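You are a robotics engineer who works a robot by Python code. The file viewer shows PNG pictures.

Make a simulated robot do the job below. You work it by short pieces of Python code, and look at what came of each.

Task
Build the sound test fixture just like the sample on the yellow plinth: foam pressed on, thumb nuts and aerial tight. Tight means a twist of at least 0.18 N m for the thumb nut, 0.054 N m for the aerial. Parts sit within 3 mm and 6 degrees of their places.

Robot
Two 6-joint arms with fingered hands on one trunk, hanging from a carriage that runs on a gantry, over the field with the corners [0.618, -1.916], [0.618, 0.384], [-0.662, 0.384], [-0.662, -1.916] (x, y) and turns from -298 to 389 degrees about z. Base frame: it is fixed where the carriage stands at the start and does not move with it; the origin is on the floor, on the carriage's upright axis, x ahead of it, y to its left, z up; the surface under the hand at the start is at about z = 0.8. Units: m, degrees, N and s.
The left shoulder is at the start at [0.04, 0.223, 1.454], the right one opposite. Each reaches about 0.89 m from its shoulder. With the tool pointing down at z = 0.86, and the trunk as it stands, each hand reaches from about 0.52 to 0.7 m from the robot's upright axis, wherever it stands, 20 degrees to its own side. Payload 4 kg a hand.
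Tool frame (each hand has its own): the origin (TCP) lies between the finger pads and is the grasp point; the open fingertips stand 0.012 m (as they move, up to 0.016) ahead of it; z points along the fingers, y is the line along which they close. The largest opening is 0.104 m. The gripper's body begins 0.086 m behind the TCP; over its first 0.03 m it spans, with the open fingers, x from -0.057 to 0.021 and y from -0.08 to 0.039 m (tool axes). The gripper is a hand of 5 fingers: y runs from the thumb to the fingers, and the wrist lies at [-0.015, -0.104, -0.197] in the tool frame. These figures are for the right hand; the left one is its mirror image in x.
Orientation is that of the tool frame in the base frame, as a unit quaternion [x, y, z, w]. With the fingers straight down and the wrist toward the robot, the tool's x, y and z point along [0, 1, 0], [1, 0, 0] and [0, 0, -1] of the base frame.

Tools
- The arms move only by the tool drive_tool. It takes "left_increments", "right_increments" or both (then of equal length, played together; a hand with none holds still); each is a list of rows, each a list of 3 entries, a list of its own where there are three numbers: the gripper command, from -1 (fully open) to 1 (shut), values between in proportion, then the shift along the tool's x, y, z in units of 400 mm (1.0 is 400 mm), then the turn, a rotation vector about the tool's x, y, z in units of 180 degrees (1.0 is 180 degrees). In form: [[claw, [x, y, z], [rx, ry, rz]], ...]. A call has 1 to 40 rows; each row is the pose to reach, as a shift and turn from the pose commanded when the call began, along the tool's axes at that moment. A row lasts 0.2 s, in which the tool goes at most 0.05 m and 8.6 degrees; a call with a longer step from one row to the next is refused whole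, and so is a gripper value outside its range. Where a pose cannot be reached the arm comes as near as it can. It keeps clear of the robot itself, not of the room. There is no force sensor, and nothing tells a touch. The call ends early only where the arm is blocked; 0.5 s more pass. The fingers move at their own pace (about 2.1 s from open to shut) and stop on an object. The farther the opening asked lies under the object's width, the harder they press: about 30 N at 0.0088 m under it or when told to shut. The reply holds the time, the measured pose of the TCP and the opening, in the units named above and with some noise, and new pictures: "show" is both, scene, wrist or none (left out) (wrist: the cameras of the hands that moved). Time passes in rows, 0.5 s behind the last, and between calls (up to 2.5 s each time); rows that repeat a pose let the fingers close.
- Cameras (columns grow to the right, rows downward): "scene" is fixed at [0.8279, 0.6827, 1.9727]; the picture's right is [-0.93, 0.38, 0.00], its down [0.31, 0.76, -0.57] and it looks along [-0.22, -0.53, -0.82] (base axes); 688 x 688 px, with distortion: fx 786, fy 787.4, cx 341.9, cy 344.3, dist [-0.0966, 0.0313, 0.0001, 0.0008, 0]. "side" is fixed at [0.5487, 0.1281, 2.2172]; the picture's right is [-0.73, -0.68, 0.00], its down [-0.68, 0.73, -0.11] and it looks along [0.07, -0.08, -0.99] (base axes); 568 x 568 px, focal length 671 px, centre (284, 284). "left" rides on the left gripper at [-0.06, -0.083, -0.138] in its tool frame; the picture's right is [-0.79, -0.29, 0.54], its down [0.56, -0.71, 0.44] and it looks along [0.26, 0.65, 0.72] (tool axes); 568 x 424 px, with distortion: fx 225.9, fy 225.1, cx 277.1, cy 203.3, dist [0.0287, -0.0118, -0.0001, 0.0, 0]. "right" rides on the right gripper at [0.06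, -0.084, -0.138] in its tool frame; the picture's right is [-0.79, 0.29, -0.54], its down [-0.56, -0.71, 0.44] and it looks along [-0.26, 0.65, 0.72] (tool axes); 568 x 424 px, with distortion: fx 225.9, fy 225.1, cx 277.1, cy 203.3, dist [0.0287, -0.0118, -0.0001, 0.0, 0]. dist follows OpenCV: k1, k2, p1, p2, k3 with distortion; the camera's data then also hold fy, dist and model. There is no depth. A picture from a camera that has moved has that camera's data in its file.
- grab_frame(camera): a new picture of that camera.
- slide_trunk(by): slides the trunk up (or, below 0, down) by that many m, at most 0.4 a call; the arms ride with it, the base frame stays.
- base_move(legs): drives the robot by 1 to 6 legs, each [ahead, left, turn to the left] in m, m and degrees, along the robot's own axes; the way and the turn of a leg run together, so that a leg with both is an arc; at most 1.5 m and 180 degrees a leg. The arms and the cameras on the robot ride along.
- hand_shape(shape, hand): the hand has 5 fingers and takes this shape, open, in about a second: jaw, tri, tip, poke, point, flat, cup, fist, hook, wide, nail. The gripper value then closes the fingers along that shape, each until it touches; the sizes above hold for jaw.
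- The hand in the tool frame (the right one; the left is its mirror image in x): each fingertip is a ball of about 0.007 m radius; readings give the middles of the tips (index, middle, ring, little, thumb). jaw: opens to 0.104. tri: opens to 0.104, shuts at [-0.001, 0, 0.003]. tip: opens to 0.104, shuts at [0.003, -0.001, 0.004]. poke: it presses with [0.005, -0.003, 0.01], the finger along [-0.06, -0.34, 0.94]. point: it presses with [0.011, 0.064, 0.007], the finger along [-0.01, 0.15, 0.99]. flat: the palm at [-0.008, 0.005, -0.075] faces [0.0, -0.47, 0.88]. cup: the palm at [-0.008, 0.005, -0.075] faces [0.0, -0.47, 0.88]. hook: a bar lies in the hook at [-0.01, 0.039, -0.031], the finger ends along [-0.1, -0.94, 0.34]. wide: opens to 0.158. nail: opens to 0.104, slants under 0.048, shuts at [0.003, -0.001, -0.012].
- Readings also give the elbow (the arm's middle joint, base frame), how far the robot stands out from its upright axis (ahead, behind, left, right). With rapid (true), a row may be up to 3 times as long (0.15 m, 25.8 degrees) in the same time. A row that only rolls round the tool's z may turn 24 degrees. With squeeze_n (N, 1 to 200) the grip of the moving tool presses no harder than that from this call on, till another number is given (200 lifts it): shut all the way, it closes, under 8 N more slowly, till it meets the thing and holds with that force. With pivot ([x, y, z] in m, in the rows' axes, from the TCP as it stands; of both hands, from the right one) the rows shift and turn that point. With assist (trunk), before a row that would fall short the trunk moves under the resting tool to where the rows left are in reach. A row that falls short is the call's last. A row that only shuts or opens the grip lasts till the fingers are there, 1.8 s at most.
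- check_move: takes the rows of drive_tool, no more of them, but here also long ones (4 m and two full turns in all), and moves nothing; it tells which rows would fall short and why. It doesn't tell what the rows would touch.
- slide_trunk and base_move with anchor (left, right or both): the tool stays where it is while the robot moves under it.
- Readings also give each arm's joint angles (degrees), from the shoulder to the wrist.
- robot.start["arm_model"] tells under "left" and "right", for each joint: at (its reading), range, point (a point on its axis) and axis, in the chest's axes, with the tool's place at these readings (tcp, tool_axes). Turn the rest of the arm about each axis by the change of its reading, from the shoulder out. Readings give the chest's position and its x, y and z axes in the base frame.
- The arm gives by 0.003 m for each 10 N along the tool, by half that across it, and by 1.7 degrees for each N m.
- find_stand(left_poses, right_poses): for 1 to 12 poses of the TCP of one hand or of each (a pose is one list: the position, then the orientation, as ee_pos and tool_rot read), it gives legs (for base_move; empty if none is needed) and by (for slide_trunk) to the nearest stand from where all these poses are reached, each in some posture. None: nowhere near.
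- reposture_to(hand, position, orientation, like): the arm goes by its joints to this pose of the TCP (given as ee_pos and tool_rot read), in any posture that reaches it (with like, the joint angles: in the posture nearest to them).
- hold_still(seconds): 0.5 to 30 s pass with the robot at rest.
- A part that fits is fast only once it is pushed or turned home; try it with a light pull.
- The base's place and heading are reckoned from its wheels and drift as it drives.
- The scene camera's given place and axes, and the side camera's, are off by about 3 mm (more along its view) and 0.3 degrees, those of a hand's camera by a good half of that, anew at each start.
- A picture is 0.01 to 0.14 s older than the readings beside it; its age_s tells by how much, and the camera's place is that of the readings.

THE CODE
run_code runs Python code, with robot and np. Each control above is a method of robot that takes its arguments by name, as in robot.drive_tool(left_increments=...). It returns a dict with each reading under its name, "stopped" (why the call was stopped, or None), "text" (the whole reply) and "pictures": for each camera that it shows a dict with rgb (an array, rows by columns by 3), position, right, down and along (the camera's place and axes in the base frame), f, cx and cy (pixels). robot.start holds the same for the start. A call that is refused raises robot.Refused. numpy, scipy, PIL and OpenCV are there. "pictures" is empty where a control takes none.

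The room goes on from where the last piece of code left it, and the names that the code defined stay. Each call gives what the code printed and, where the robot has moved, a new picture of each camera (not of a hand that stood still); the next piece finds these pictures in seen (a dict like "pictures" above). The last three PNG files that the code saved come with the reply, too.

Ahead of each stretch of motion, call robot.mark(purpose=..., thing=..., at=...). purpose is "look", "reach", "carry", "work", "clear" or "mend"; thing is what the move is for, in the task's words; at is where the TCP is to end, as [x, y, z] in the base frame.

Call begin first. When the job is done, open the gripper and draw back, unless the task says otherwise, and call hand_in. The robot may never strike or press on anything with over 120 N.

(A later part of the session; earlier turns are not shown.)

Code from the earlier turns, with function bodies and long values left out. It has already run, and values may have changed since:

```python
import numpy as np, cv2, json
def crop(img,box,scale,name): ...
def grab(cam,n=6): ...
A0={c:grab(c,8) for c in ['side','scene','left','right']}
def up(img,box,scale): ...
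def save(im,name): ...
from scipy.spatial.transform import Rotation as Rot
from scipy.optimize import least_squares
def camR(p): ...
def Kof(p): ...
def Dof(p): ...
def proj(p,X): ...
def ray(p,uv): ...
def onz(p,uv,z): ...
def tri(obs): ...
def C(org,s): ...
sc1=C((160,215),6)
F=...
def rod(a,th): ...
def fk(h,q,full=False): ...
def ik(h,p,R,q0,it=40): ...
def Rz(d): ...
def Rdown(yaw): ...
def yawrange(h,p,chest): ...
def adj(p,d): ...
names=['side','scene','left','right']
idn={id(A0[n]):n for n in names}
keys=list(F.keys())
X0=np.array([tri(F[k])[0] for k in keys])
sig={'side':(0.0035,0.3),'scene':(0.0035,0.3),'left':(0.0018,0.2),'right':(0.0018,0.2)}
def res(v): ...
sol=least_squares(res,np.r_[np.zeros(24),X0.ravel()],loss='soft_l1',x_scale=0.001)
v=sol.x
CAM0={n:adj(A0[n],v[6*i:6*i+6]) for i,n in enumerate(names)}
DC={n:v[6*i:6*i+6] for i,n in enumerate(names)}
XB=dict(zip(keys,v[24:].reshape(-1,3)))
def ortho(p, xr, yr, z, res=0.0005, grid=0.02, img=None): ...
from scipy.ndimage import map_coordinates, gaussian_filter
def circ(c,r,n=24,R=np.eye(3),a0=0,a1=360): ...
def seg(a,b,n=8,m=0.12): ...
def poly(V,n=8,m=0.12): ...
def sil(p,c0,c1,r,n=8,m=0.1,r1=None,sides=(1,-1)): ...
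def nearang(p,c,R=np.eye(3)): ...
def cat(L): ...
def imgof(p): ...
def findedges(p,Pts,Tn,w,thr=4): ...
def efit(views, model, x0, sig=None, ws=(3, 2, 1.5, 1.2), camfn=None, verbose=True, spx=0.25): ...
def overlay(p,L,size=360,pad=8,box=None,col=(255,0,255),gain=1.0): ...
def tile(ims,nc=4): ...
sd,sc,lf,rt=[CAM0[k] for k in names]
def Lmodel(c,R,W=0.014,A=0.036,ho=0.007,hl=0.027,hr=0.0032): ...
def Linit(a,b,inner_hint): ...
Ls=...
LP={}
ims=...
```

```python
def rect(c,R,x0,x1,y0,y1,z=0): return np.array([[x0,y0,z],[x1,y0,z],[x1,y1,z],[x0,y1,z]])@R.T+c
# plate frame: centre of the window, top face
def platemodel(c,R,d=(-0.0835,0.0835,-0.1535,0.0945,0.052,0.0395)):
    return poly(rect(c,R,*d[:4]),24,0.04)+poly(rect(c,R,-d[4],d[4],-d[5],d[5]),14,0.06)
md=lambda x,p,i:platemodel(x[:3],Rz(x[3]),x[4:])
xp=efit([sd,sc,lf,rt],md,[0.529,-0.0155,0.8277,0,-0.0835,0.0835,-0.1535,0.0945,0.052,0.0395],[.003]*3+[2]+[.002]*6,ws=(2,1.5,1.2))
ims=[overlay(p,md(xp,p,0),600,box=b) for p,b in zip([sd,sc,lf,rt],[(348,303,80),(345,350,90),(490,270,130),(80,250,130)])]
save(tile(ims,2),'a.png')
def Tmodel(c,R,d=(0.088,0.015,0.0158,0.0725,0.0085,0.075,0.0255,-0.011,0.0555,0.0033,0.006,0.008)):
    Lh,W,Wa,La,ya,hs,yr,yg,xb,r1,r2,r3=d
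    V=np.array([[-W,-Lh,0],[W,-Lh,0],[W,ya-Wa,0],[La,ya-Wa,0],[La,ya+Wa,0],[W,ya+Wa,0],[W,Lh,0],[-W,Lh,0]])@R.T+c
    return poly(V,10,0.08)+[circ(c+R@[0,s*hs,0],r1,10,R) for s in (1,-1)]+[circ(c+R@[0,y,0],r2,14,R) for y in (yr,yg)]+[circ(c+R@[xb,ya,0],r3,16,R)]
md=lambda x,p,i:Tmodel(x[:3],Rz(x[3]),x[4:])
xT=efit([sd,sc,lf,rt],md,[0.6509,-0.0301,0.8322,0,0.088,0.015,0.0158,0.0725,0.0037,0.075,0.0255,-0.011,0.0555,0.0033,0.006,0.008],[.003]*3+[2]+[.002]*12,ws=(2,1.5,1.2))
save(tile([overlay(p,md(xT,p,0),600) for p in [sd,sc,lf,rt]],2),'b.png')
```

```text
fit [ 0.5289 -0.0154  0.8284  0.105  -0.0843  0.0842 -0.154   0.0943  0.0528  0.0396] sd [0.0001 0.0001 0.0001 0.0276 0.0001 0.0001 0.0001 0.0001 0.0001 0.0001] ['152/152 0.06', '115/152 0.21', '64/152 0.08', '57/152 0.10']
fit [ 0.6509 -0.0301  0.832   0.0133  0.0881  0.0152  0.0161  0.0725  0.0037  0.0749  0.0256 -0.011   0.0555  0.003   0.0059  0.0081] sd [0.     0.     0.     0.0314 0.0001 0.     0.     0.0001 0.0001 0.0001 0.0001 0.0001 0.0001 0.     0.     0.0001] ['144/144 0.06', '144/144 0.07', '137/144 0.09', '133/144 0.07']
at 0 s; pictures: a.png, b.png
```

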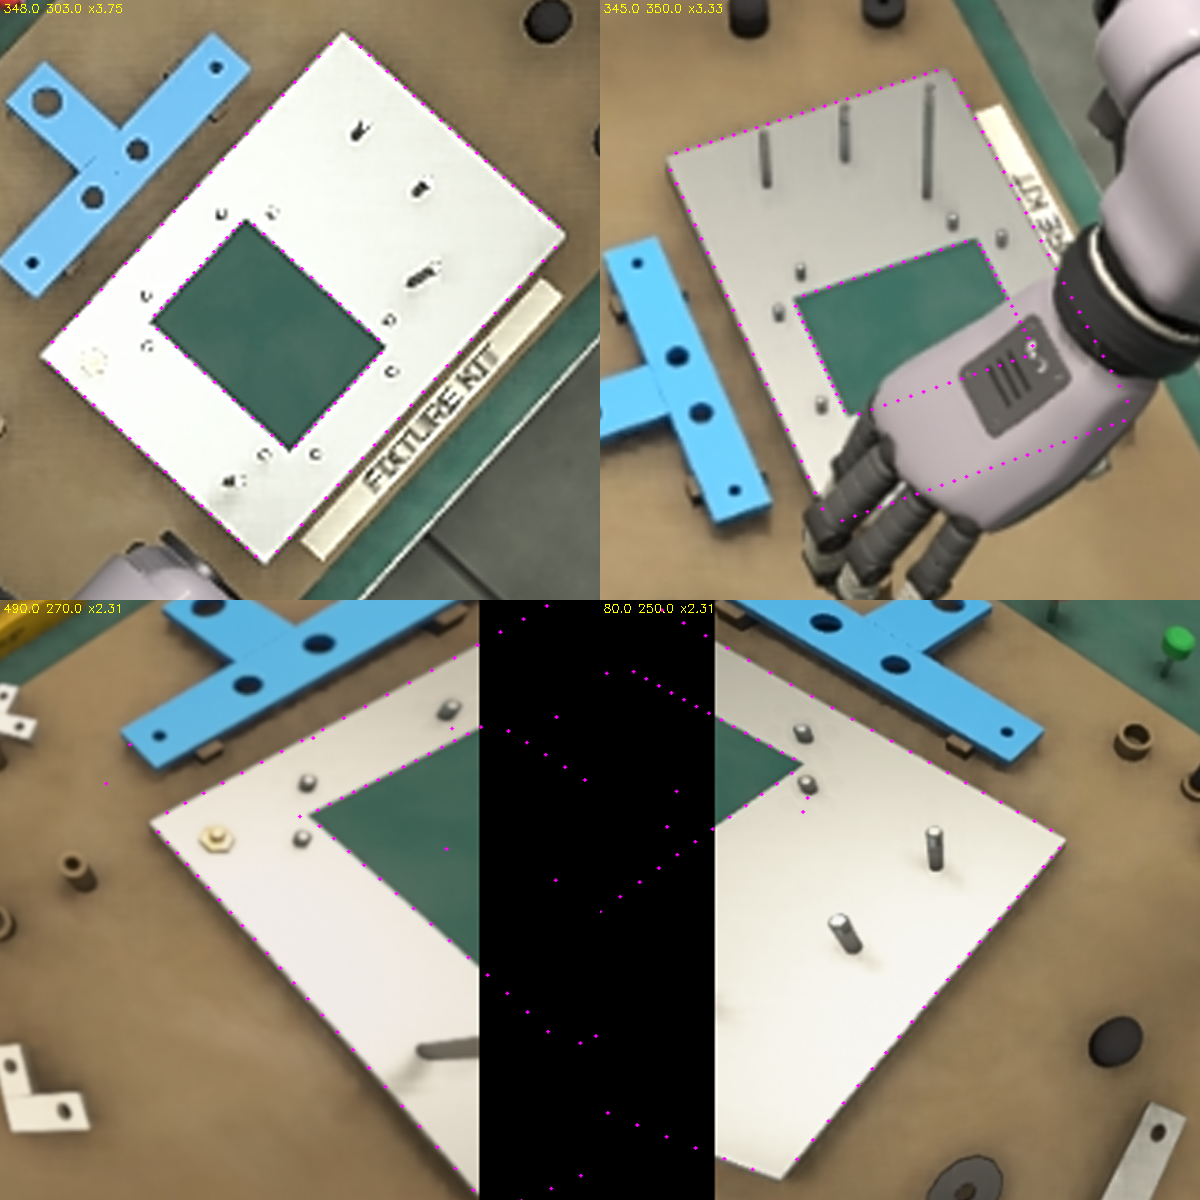

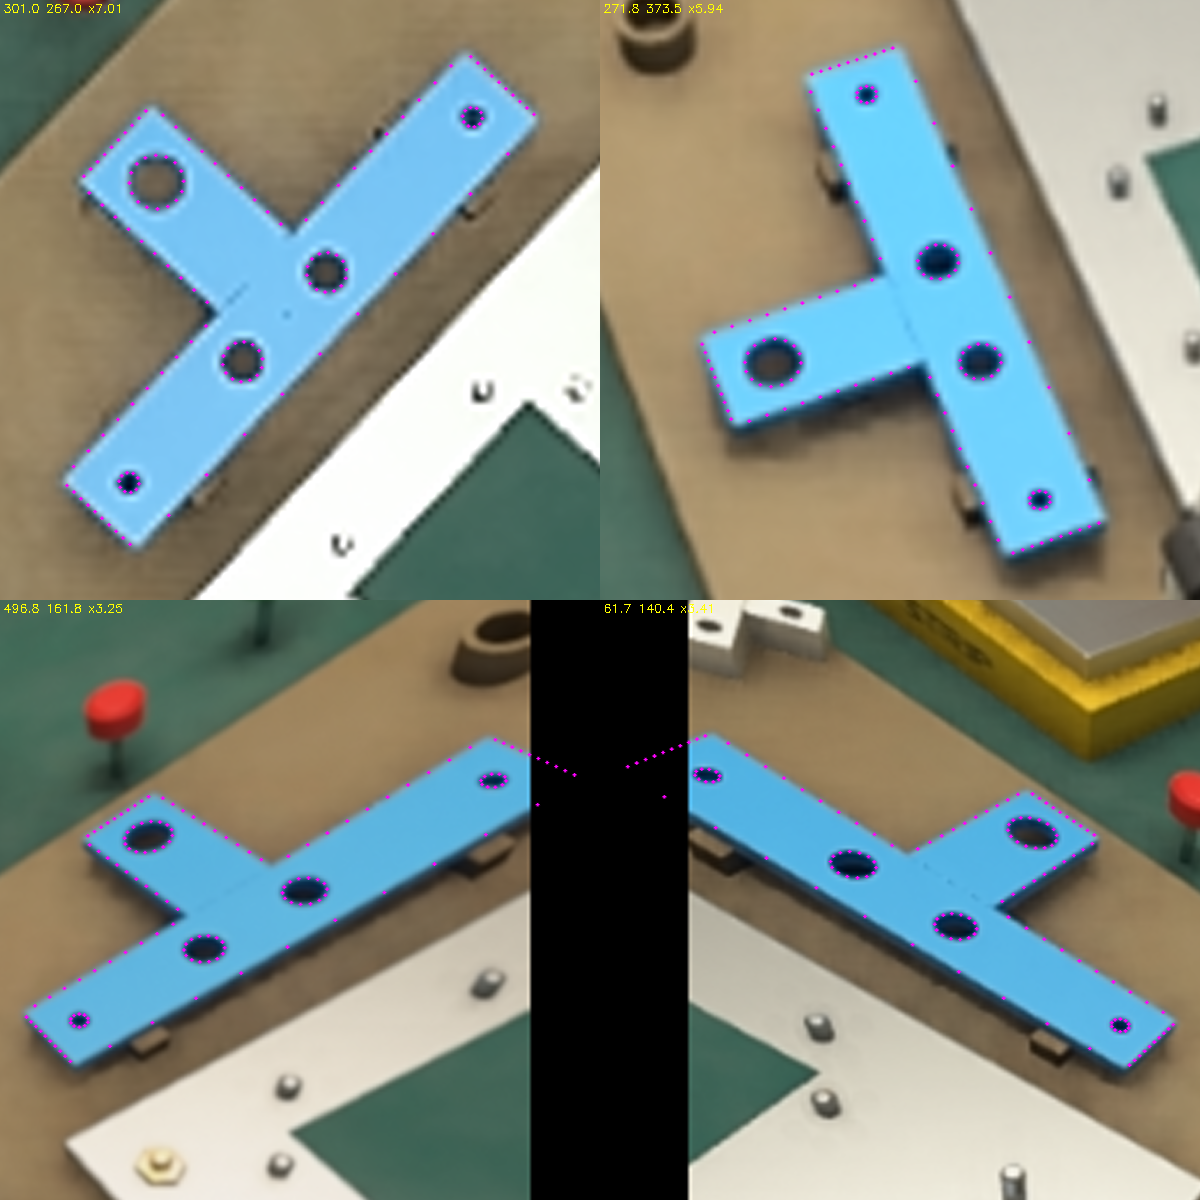

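```python
def proj(p,X):
    X=np.atleast_2d(np.array(X,float))
    if '_R' not in p or p['_R'][0] is not p['right']: p['_R']=(p['right'],camR(p))
    c=(X-p['position'])@p['_R'][1].T
    z=np.maximum(c[:,2],1e-3)
    x=c[:,0]/z;y=c[:,1]/z
    k1,k2,p1,p2,k3=Dof(p); r2=np.minimum(x*x+y*y,3.2)
    g=1+k1*r2+k2*r2*r2+k3*r2**3
    xd=x*g+2*p1*x*y+p2*(r2+2*x*x); yd=y*g+p1*(r2+2*y*y)+2*p2*x*y
    return np.stack([p['f']*xd+p['cx'],p.get('fy',p['f'])*yd+p['cy']],1)
PC=np.array([0.5289,-0.0154,0.828])
def vcyl(p,x,y,z0,z1,r,top=True,bot=True,n=8,fulltop=False):
    L=sil(p,[x,y,z0],[x,y,z1],r,n);a=nearang(p,[x,y,z0])
    if top: L.append(circ([x,y,z1],r,9,a0=a+100,a1=a+260))
    if fulltop: L.append(circ([x,y,z1],r,9,a0=a-80,a1=a+80))
    if bot: L.append(circ([x,y,z0],r,7,a0=a-70,a1=a+70))
    return L
ims=[];PIN={}
for k,(x,y,h,vs) in {'fr_a':(0.064,-0.031,0.011,[sc,lf,rt]),'fr_b':(0.044,-0.051,0.011,[sc,rt]),'fl_a':(0.064,0.031,0.011,[sc,lf]),'fl_b':(0.044,0.051,0.011,[lf]),'nr_a':(-0.064,-0.031,0.011,[sc]),'nr_b':(-0.044,-0.051,0.011,[sc]),
   's1':(0.039,-0.114,0.047,[sc,rt]),'s2':(-0.007,-0.114,0.047,[sc,rt]),'lr':(-0.040,-0.075,0.1,[sc,sd]),'ll':(-0.040,0.075,0.1,[lf,sd])}.items():
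    md=lambda x,p,i:vcyl(p,PC[0]+x[0],PC[1]+x[1],PC[2],PC[2]+x[2],x[3],n=4 if h<0.02 else 12)
    print(k,end=' ');xx=efit(vs,md,[x,y,h,0.0027],[.002,.002,.005,.001],ws=(2,1.5,1.2));PIN[k]=xx
    ims+=[overlay(p,md(xx,p,0),240) for p in vs]
save(tile(ims,5),'a.png')
```

```text
fr_a fit [ 0.0637 -0.0305  0.0114  0.0028] sd [0.0001 0.0001 0.0002 0.0001] ['24/24 0.25', '24/24 0.21', '24/24 0.15']
fr_b fit [ 0.0438 -0.0504  0.0118  0.0027] sd [0.0001 0.0001 0.0004 0.0001] ['24/24 0.17', '24/24 0.10']
fl_a fit [0.0639 0.0303 0.011  0.0028] sd [0.0001 0.0001 0.0005 0.0001] ['24/24 0.23', '24/24 0.17']
fl_b fit [0.044  0.0502 0.0101 0.0029] sd [0.0001 0.0002 0.0008 0.0001] ['24/24 0.09']
nr_a fit [-0.064  -0.0318  0.0092  0.0032] sd [0.0002 0.0003 0.0008 0.0002] ['24/24 0.11']
nr_b fit [-0.0442 -0.0517  0.0106  0.0031] sd [0.0002 0.0004 0.0012 0.0002] ['24/24 0.10']
s1 fit [ 0.0393 -0.1144  0.0442  0.0028] sd [0.0001 0.0001 0.0003 0.    ] ['40/40 0.10', '40/40 0.10']
s2 fit [-0.0068 -0.1143  0.0458  0.0029] sd [0.0001 0.0001 0.0003 0.    ] ['40/40 0.23', '40/40 0.13']
lr fit [-0.0389 -0.0758  0.1016  0.0026] sd [0.0001 0.0002 0.0006 0.0001] ['39/40 0.07', '38/40 0.06']
ll fit [-0.0391  0.0746  0.0945  0.0028] sd [0.0001 0.0001 0.0048 0.    ] ['21/40 0.06', '40/40 0.16']
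at 0 s; pictures: a.png
```

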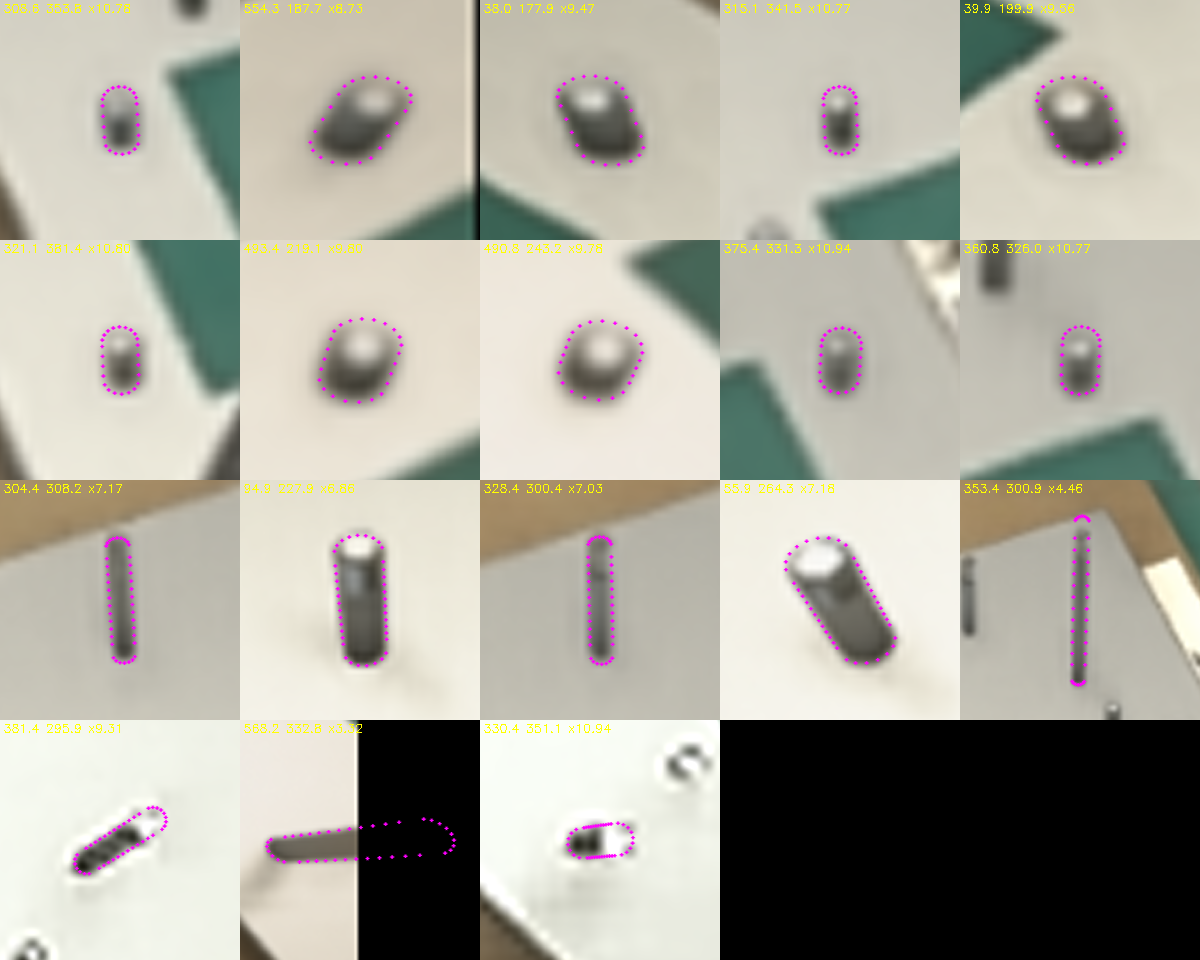

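```python
def view(p,X,rad=0.03,size=240,L=None,gain=1.0):
    X=np.array(X,float);uv=proj(p,X)[0];d=(X-p['position'])@np.array(p['along'])
    return overlay(p,L or [],size,box=(uv[0],uv[1],rad*p['f']/d),gain=gain)
rows=[]
for X,rad in [((0.7645,-0.0572,0.826),0.035),((0.7839,-0.2008,0.823),0.035),((0.7008,-0.3142,0.85),0.05),((0.7008,-0.213,0.856),0.055),((0.533,-0.251,0.825),0.025)]:
    rows+=[view(p,X,rad,300,gain=1.5) for p in [sd,sc,lf,rt]]
save(tile(rows,4),'a.png')
rows=[]
for X,rad in [((0.675,-0.248,0.82),0.025),((0.459,-0.2305,0.82),0.025),((0.481,-0.295,0.825),0.045),((0.714,-0.382,0.815),0.045),((0.4725,0.2945,0.812),0.025)]:
    rows+=[view(p,X,rad,300,gain=1.5) for p in [sd,sc,lf,rt]]
save(tile(rows,4),'b.png')
rows=[]
for X,rad in [((0.893,0.05,0.885),0.055),((0.845,0.17,0.94),0.05),((0.947,0.238,0.89),0.06),((0.84,0.092,0.94),0.03)]:
    rows+=[view(p,X,rad,340,gain=1.5) for p in [sd,sc,lf,rt]]
save(tile(rows,4),'c.png')
```

```text
at 0 s; pictures: a.png, b.png, c.png
```

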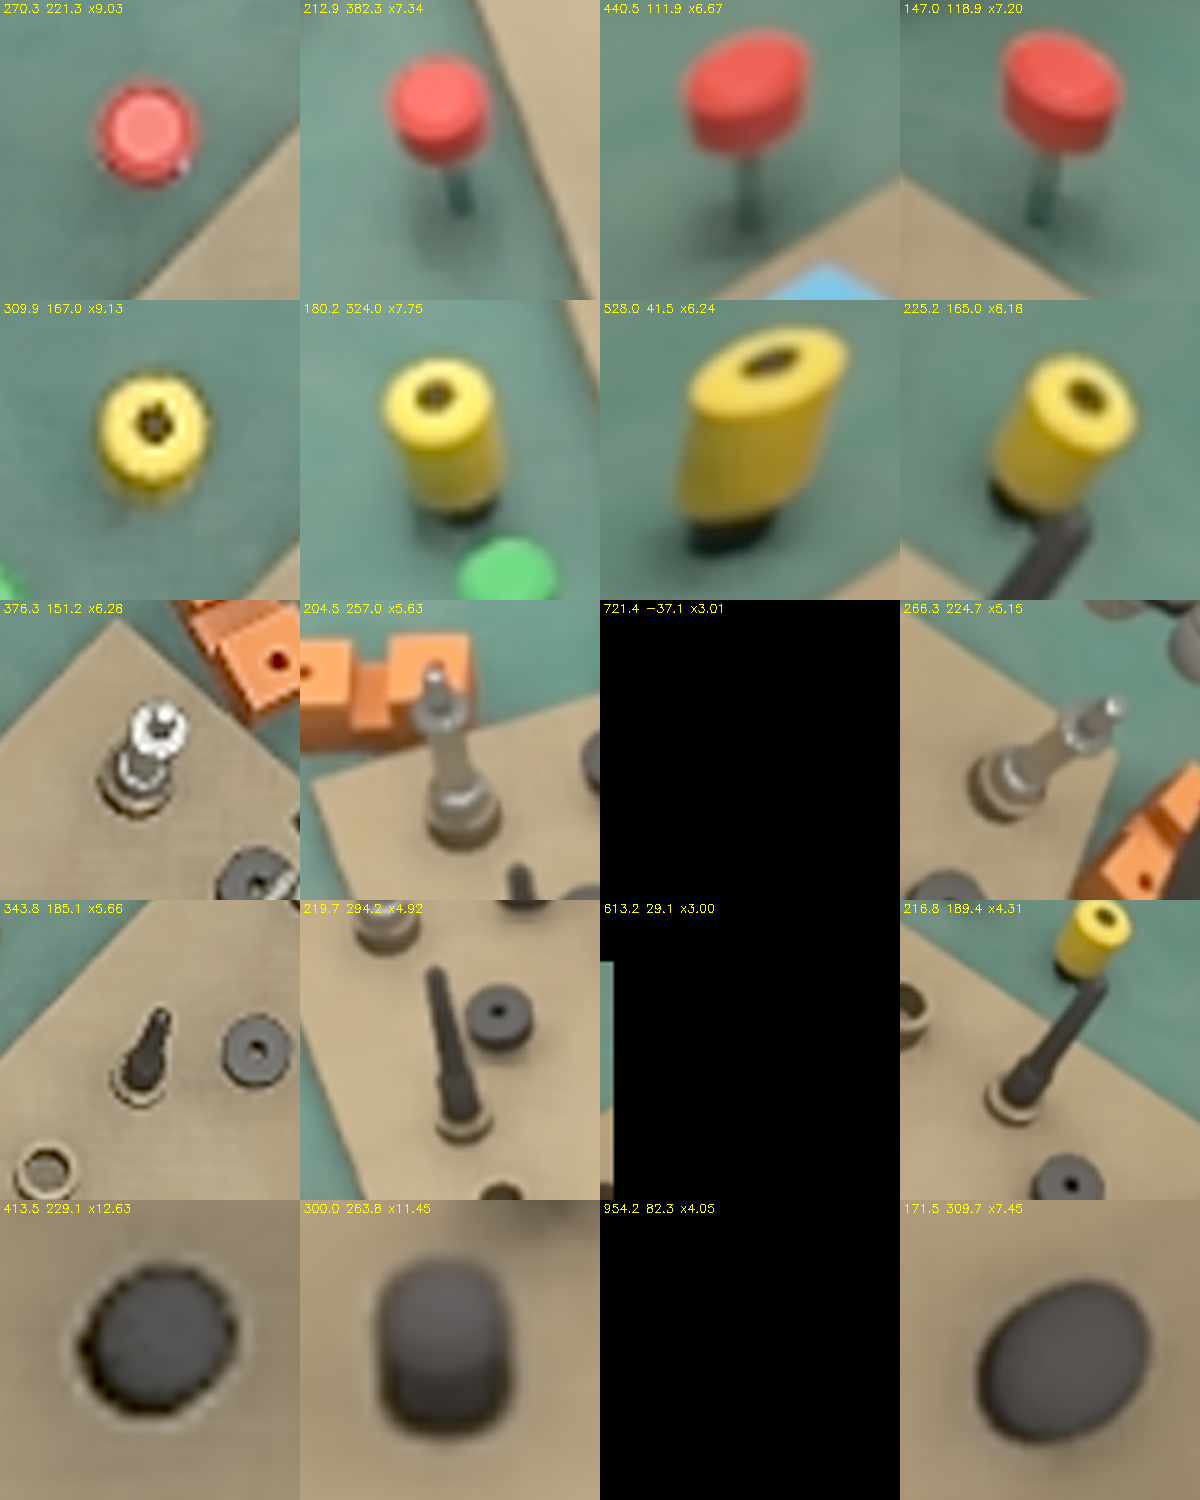

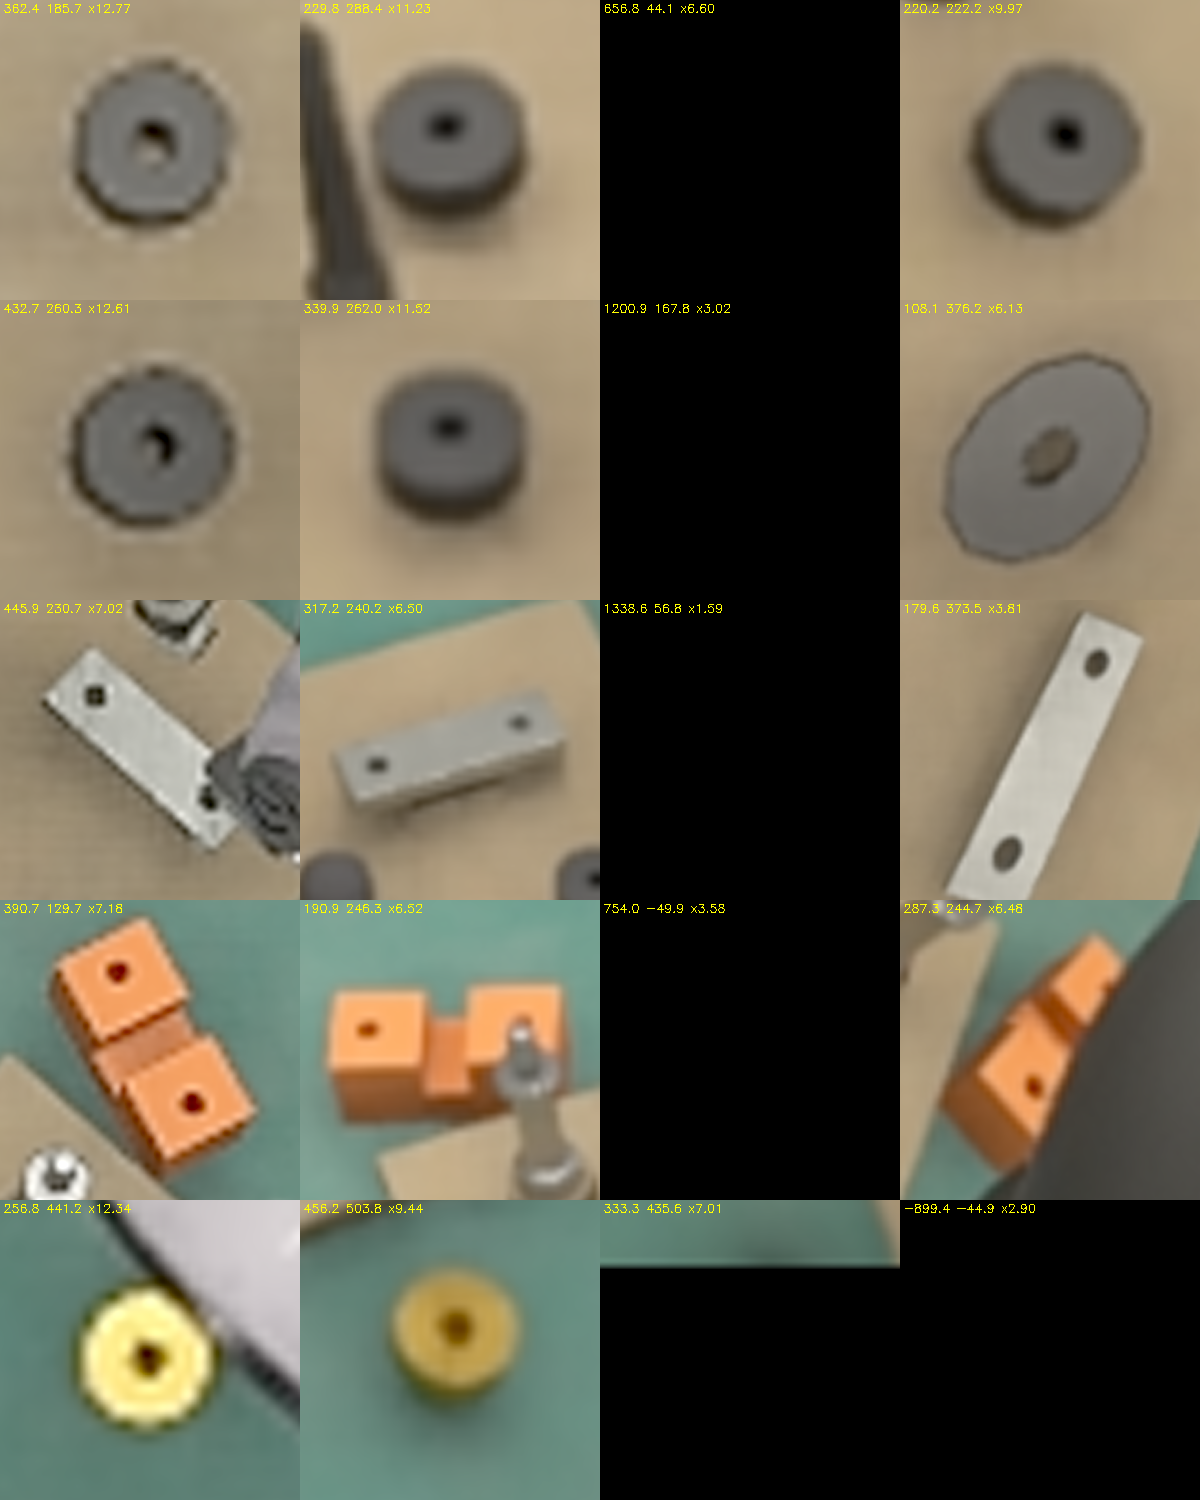

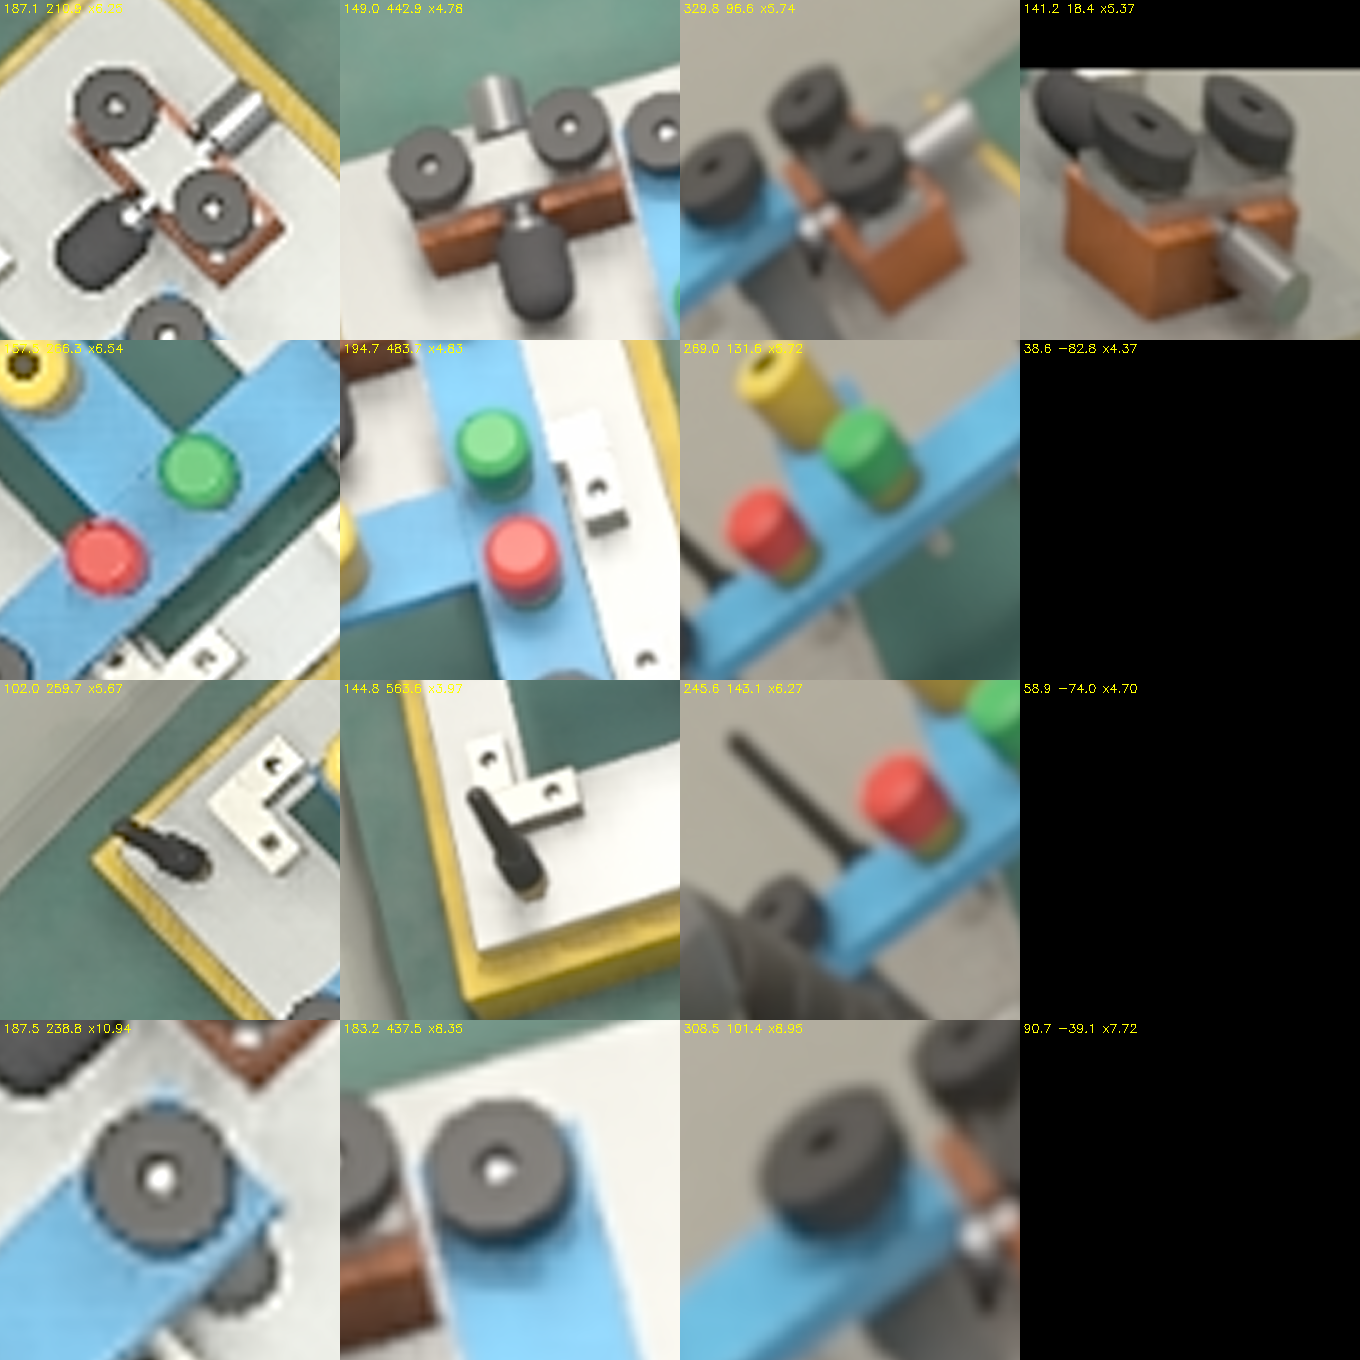

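```python
ZT=0.8005;ZB=0.8123
ims=[];OB={}
def go(k,vs,md,x0,sig,ws=(2,1.5,1.2),size=240):
    print(k,end=' ');x=efit(vs,md,x0,sig,ws=ws);OB[k]=x
    for i,p in enumerate(vs): ims.append(overlay(p,md(x,p,i),size,gain=1.4))
    return x
def headm(x,p,i,hole=None):  # x,y,ztop,r,h
    L=vcyl(p,x[0],x[1],x[2]-x[4],x[2],x[3],n=4,fulltop=hole is not None)
    if hole: L.append(circ(x[:3],hole,10))
    return L
s5=[.003,.003,.003,.002,.003]
go('post1',[sd,sc,lf],lambda x,p,i:headm(x,p,i,0.0031),[0.7006,0.1799,0.891,0.009,0.079],s5)
go('post2',[sd,sc,lf],lambda x,p,i:headm(x,p,i,0.0031),[0.7005,0.2296,0.891,0.009,0.079],s5)
go('nutA',[sd,sc,rt],lambda x,p,i:headm(x,p,i,0.0031),[0.6752,-0.2479,0.8265,0.0135,0.010],s5)
go('nutB',[sc,rt],lambda x,p,i:headm(x,p,i,0.0031),[0.6452,-0.3122,0.8265,0.0135,0.010],s5)
go('nutC',[sd,sc,rt],lambda x,p,i:headm(x,p,i,0.0031),[0.4593,-0.2305,0.8265,0.0135,0.010],s5)
n4=onz(sc,sc1(555,112),0.815);print(n4)
go('nutD',[sc],lambda x,p,i:headm(x,p,i,0.0031),[n4[0],n4[1],0.815,0.0135,0.010],[.003,.003,.0001,.002,.003])
go('bush1',[sd,sc],lambda x,p,i:headm(x,p,i,0.0028),[0.7526,0.2571,0.822,0.0105,0.008],s5)
go('bush2',[sd,sc],lambda x,p,i:headm(x,p,i,0.0028),[0.4725,0.2945,0.822,0.0105,0.008],s5)
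save(tile(ims,5),'a.png');ims=[]
go('yel',[sd,sc,lf,rt],lambda x,p,i:headm(x,p,i,0.004),[0.7839,-0.2008,0.8443,0.012,0.03],s5)
def plm(x,p,i):
    L=vcyl(p,x[0],x[1],x[2]-x[4],x[2],x[3],n=4)
    if p['f']<600 or p['f']>700: L+=vcyl(p,x[0],x[1],ZT,ZT+0.018,x[5],top=False,n=5)
    return L
go('red',[sd,sc,lf,rt],plm,[0.7645,-0.0573,0.849,0.011,0.012,0.0025],s5+[.001])
go('green',[sd,sc,lf,rt],plm,[0.7826,-0.1412,0.849,0.011,0.012,0.0025],s5+[.001])
def boxtop(c,R,a,b): return poly(rect(c,R,-a,a,-b,b),8,0.1)
def barm(x,p,i): R=Rz(x[3]);c=x[:3];return boxtop(c,R,x[4],x[5])+[circ(c+R@[s*x[6],0,0],x[7],10) for s in(1,-1)]
go('bar',[sd,sc,rt],barm,[0.4812,-0.2951,0.828,0,0.034,0.01,0.023,0.003],[.003]*3+[3]+[.002]*4)
def sadm(x,p,i):
    R=Rz(x[3]);c=x[:3]
    return poly(rect(c,R,x[8],x[4],-x[5],x[5]),6,0.12)+poly(rect(c,R,-x[4],-x[8],-x[5],x[5]),6,0.12)+[circ(c+R@[s*x[6],0,0],x[7],10) for s in(1,-1)]
go('sad',[sd,sc],sadm,[0.7142,-0.382,0.826,-18.4,0.034,0.015,0.023,0.003,0.0065],[.003]*3+[3]+[.002]*5)
save(tile(ims,5),'b.png')
```

```text
post1 fit [0.7006 0.1798 0.8909 0.009  0.0778] sd [0.0001 0.0001 0.0002 0.0001 0.0005] ['43/43 0.10', '43/43 0.10', '42/43 0.18']
post2 fit [0.7006 0.2296 0.891  0.0089 0.0778] sd [0.0001 0.0001 0.0002 0.0001 0.0004] ['43/43 0.12', '43/43 0.09', '41/43 0.13']
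nutA fit [ 0.6751 -0.2482  0.8265  0.0132  0.0093] sd [0.0001 0.0001 0.0002 0.0001 0.0004] ['43/43 0.23', '43/43 0.13', '43/43 0.08']
nutB fit [ 0.6452 -0.3123  0.8262  0.0132  0.0093] sd [0.0001 0.0001 0.0002 0.0001 0.0004] ['43/43 0.16', '43/43 0.10']
nutC fit [ 0.459  -0.2302  0.8259  0.0134  0.0087] sd [0.0001 0.0001 0.0003 0.0001 0.0005] ['41/43 0.14', '43/43 0.20', '43/43 0.32']
[ 0.5913 -0.3693  0.815 ]
nutD fit [ 0.5916 -0.3693  0.815   0.0131  0.0085] sd [0.0001 0.0002 0.0001 0.0001 0.0007] ['42/43 0.07']
bush1 fit [0.7525 0.257  0.8222 0.0103 0.0001] sd [0.0001 0.0001 0.0003 0.0001 0.0006] ['43/43 0.07', '43/43 0.05']
bush2 fit [0.4727 0.2945 0.8218 0.01   0.0003] sd [0.0001 0.0001 0.0004 0.0001 0.0006] ['43/43 0.14', '43/43 0.08']
yel fit [ 0.7839 -0.2007  0.8429  0.0116  0.0276] sd [0.0001 0.0001 0.0002 0.0001 0.0003] ['38/43 0.14', '42/43 0.18', '41/43 0.31', '41/43 0.21']
red fit [ 0.7648 -0.057   0.8501  0.0106  0.0132  0.0028] sd [0.0001 0.0001 0.0002 0.0001 0.0004 0.0001] ['19/24 0.30', '41/41 0.16', '41/41 0.12', '41/41 0.15']
green fit [ 0.783  -0.141   0.8499  0.0102  0.0143  0.0027] sd [0.0001 0.0001 0.0003 0.0001 0.0006 0.0001] ['20/24 1.05', '41/41 0.13', '39/41 0.17', '41/41 0.12']
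bar fit [ 0.4807 -0.2961  0.8262  0.1392  0.0338  0.0109  0.0232  0.0036] sd [0.     0.0001 0.0003 0.1524 0.0001 0.0001 0.0001 0.0001] ['49/52 0.14', '52/52 0.22', '52/52 0.07']
sad fit [  0.7141  -0.3819   0.8261 -18.9065   0.0341   0.0151   0.023    0.0032   0.007 ] sd [0.0001 0.0002 0.0003 0.1985 0.0001 0.0001 0.0001 0.0001 0.0001] ['68/68 0.06', '66/68 0.09']
at 0 s; pictures: a.png, b.png
```

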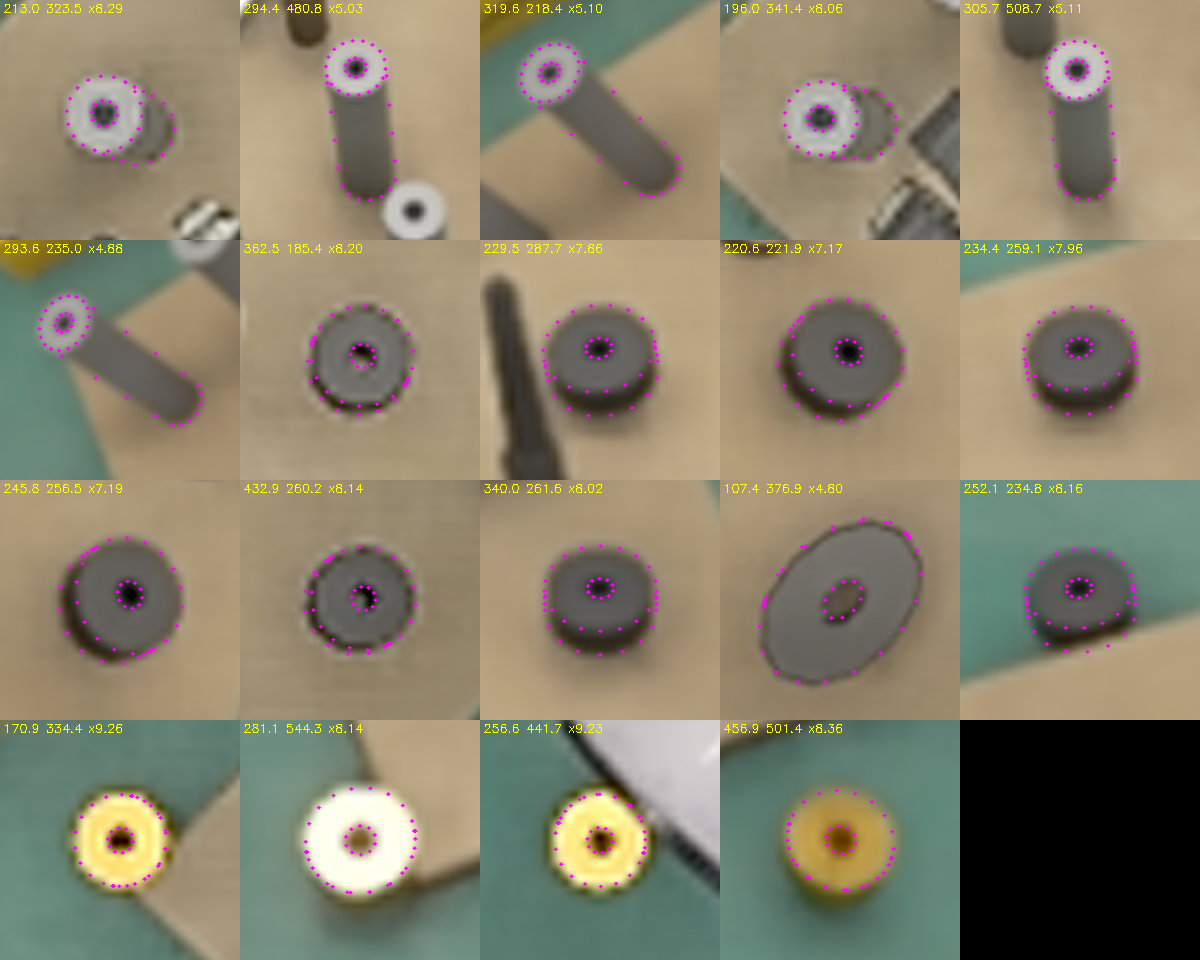

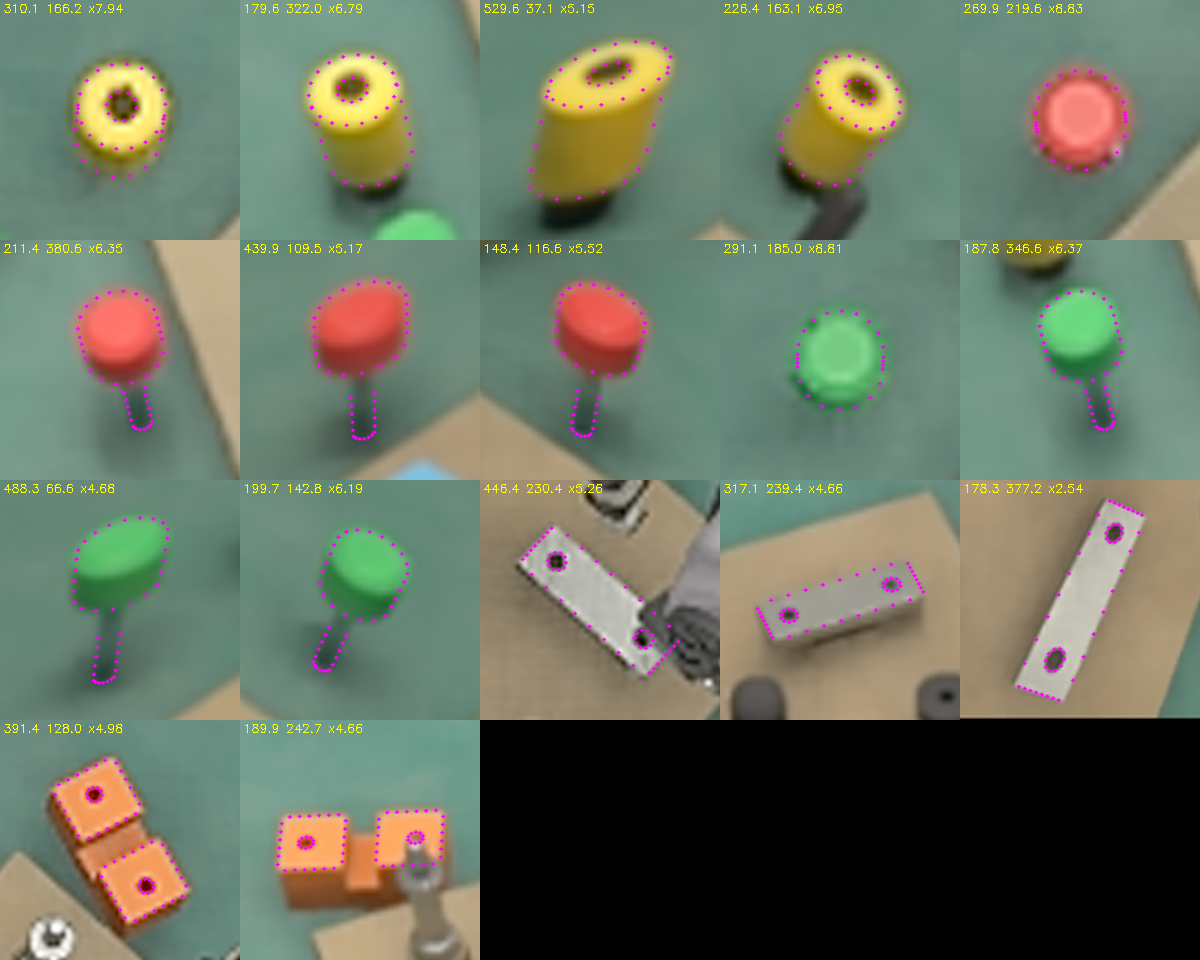

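```python
ps=[robot.grab_frame(camera='left')['pictures']['left'] for i in range(5)]
print(np.array([np.r_[p['position'],p['along']] for p in ps]))
robot.mark(purpose='reach',thing='white corner piece',at=[0.5935,0.1893,1.0135])
r=robot.hand_shape(shape='tip',hand='left');print(r['text'])
r=robot.hand_shape(shape='tri',hand='right');print(r['text'])
```

```text
[[ 0.5107  0.1284  1.1536  0.647   0.2584 -0.7175]
 [ 0.5107  0.1284  1.1536  0.647   0.2584 -0.7175]
 [ 0.5107  0.1284  1.1536  0.647   0.2584 -0.7175]
 [ 0.5107  0.1284  1.1536  0.647   0.2584 -0.7175]
 [ 0.5107  0.1284  1.1536  0.647   0.2584 -0.7175]]
time_s: 0.9
left_ee_pos: [0.5935, 0.1893, 1.0135]
left_tool_rot: [0.707, 0.707, -0.001, 0.0]
left_finger_gap: 0.0994
left_shape: tip
left_fingertips: [[-0.0114, 0.0579, 0.0033], [0.0102, -0.0036, -0.0415], [0.0261, -0.0068, -0.0501], [0.0423, -0.0111, -0.0552], [0.0004, -0.0591, 0.0017]]
left_joint angles: [20.1, -12.0, 0.0, 86.8, -12.2, -70.0, 0.7]
left_elbow: [0.1832, 0.151, 1.1521]
right_ee_pos: [0.5646, -0.2687, 1.0141]
right_tool_rot: [0.707, 0.708, 0.0, 0.0]
right_finger_gap: 0.1035
right_shape: jaw
right_fingertips: [[0.0105, 0.0577, 0.0027], [-0.0102, 0.0596, 0.0038], [-0.0303, 0.0593, 0.0001], [-0.0542, 0.0557, -0.0175], [0.0004, -0.059, 0.0019]]
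right_joint angles: [15.3, -0.4, 0.0, 95.4, -0.4, -73.7, 0.0]
right_elbow: [0.1593, -0.2208, 1.1299]
trunk travel left (down, up): [-0.627, 0.173]
robot x, y, heading: [0.0007, 0.0006, -0.0]
stands out: [0.659, 0.094, 0.289, 0.331]
chest position: [0.0, -0.0002, 1.4544]
chest axes: [[1.0, 0.0, 0.0], [0.0, 1.0, 0.0], [0.0, 0.0, 1.0]]
time_s: 1.8
left_ee_pos: [0.5935, 0.1892, 1.0135]
left_tool_rot: [0.707, 0.707, -0.001, 0.0]
left_finger_gap: 0.0994
left_shape: tip
left_fingertips: [[-0.0114, 0.0579, 0.0033], [0.0102, -0.0041, -0.0473], [0.0261, -0.0065, -0.0553], [0.041, -0.0102, -0.0624], [0.0008, -0.0596, 0.0018]]
left_joint angles: [20.1, -12.0, 0.0, 86.8, -12.2, -70.0, 0.7]
left_elbow: [0.1832, 0.151, 1.1521]
right_ee_pos: [0.5646, -0.2688, 1.0142]
right_tool_rot: [0.707, 0.708, 0.0, 0.0]
right_finger_gap: 0.1038
right_shape: tri
right_fingertips: [[0.0105, 0.0577, 0.0027], [-0.0102, 0.0596, 0.0038], [-0.0257, -0.0071, -0.0499], [-0.0423, -0.0113, -0.055], [0.0004, -0.059, 0.0019]]
right_joint angles: [15.3, -0.4, 0.0, 95.5, -0.4, -73.7, 0.0]
right_elbow: [0.1593, -0.2208, 1.1299]
trunk travel left (down, up): [-0.627, 0.173]
robot x, y, heading: [0.0007, 0.0006, -0.0]
stands out: [0.659, 0.094, 0.289, 0.33]
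chest position: [0.0, -0.0002, 1.4544]
chest axes: [[1.0, 0.0, 0.0], [0.0, 1.0, 0.0], [0.0, 0.0, 1.0]]
at 2 s; pictures: scene, left, side
```

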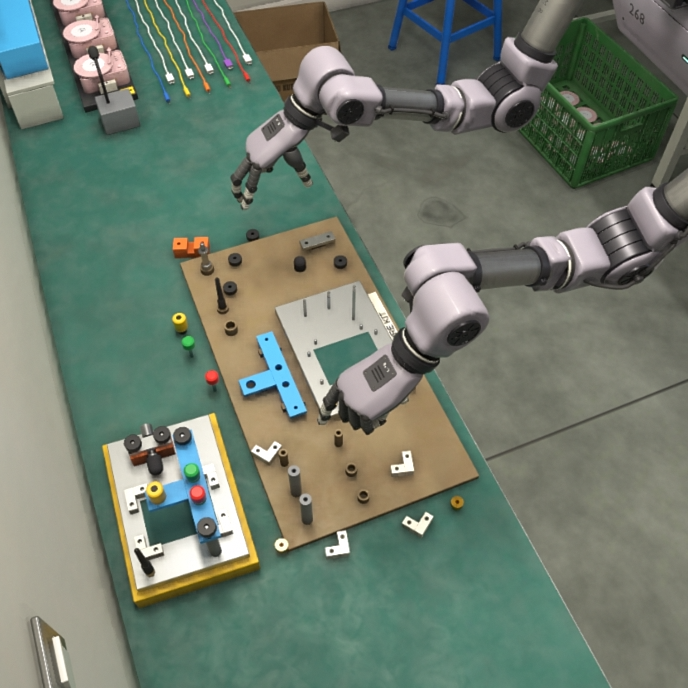

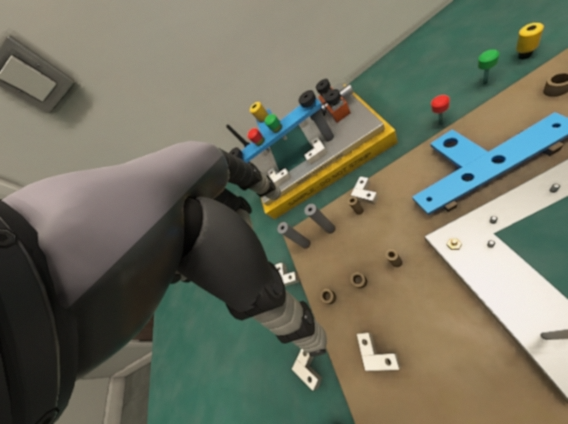

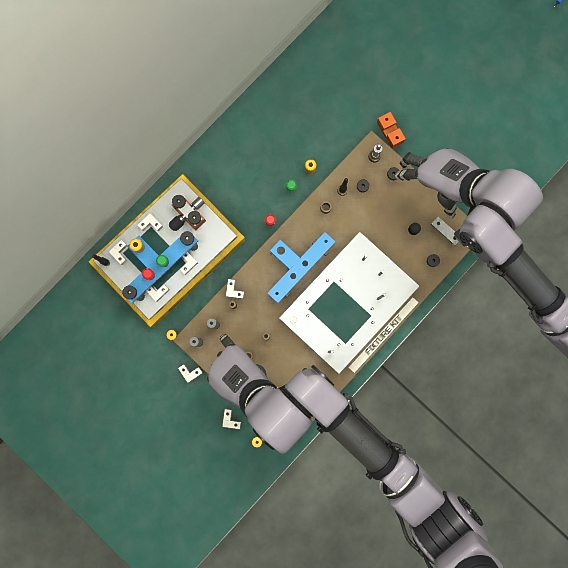

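```python
RD=r
def pose(r,h): return np.array(r[h+'_ee_pos']),Rot.from_quat(r[h+'_tool_rot']).as_matrix()
def gfix(n,k=4): return adj(grab(n,k),DC[n])
sd_,sc_=gfix('side'),gfix('scene');lf_=gfix('left',2);rt_=gfix('right',2)
def handcaps(h,shape,gap):
    # capsules in the tool frame (right hand; mirrored for left)
    f=np.clip(gap/0.104,0,1);y=gap/2+0.007
    lerp=lambda a,b:np.array(a)*(1-f)+np.array(b)*f
    Cp=[]
    def finger(x0,xt,z=0.004):
        tip=np.array([xt,y,z]);dip=lerp([xt,0.021,-0.013],[xt,0.056,-0.018]);pip=lerp([(x0+xt)/2,0.034,-0.036],[(x0+xt)/2,0.052,-0.043]);mcp=np.array([x0,0.026,-0.078])
        return [(tip,dip,0.0075),(dip,pip,0.009),(pip,mcp,0.0105)]
    def curled(x0,xt,dz=0):
        mcp=np.array([x0,0.026,-0.078+dz]);pip=np.array([xt,0.022,-0.036+dz]);dip=np.array([xt,0.0,-0.034+dz]);tip=np.array([xt,-0.006,-0.052+dz])
        return [(tip,dip,0.008),(dip,pip,0.009),(pip,mcp,0.0105)]
    Cp+=finger(0.012,0.006+0.005*f)
    Cp+=finger(-0.009,-0.010) if shape in('tri','jaw') else curled(-0.009,-0.010,0.003)
    Cp+=curled(-0.029,-0.026,-0.003)+curled(-0.047,-0.043,-0.010)
    tip=np.array([0,-y,0.003]);ip=lerp([0.002,-0.022,-0.019],[0.002,-0.056,-0.024]);mp=lerp([0.004,-0.036,-0.05],[0.004,-0.050,-0.058]);cm=np.array([0.004,-0.034,-0.095])
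    Cp+=[(tip,ip,0.008),(ip,mp,0.0105),(mp,cm,0.018)]
    for x in(0.004,-0.018,-0.04): Cp.append((np.array([x,0.016,-0.092]),np.array([x*0.6-0.006,-0.05,-0.145]),0.021))
    Cp.append((np.array([-0.015,-0.06,-0.16]),np.array([-0.015,-0.104,-0.197]),0.045))
    Cp.append((np.array([0.064,-0.094,-0.15]),np.array([0.03,-0.09,-0.16]),0.02))
    m=np.array([1,1,1.]) if h=='right' else np.array([-1,1,1.])
    return [(a*m,b*m,r) for a,b,r in Cp]
def capL(p,caps,P,R):
    L=[]
    for a,b,r in caps:
        L+=sil(p,P+R@a,P+R@b,r,6,0.0)
    return L
ims=[]
for h,sh,vs in [('left','tip',[sd_,sc_,lf_]),('right','tri',[sd_,sc_,rt_])]:
    P_,R_=pose(RD,h)
    for p in vs: ims.append(view(p,P_+R_@[0,-0.01,-0.06],0.1 if p['f']>300 else 0.07,480,capL(p,handcaps(h,sh,0.104),P_,R_),gain=1.5))
save(tile(ims,3),'a.png')
```

```text
code8:14: RuntimeWarning: invalid value encountered in sqrt
  ca=r/d;sa=np.sqrt(1-ca*ca);r1=r if r1 is None else r1
at 2 s; pictures: a.png
```

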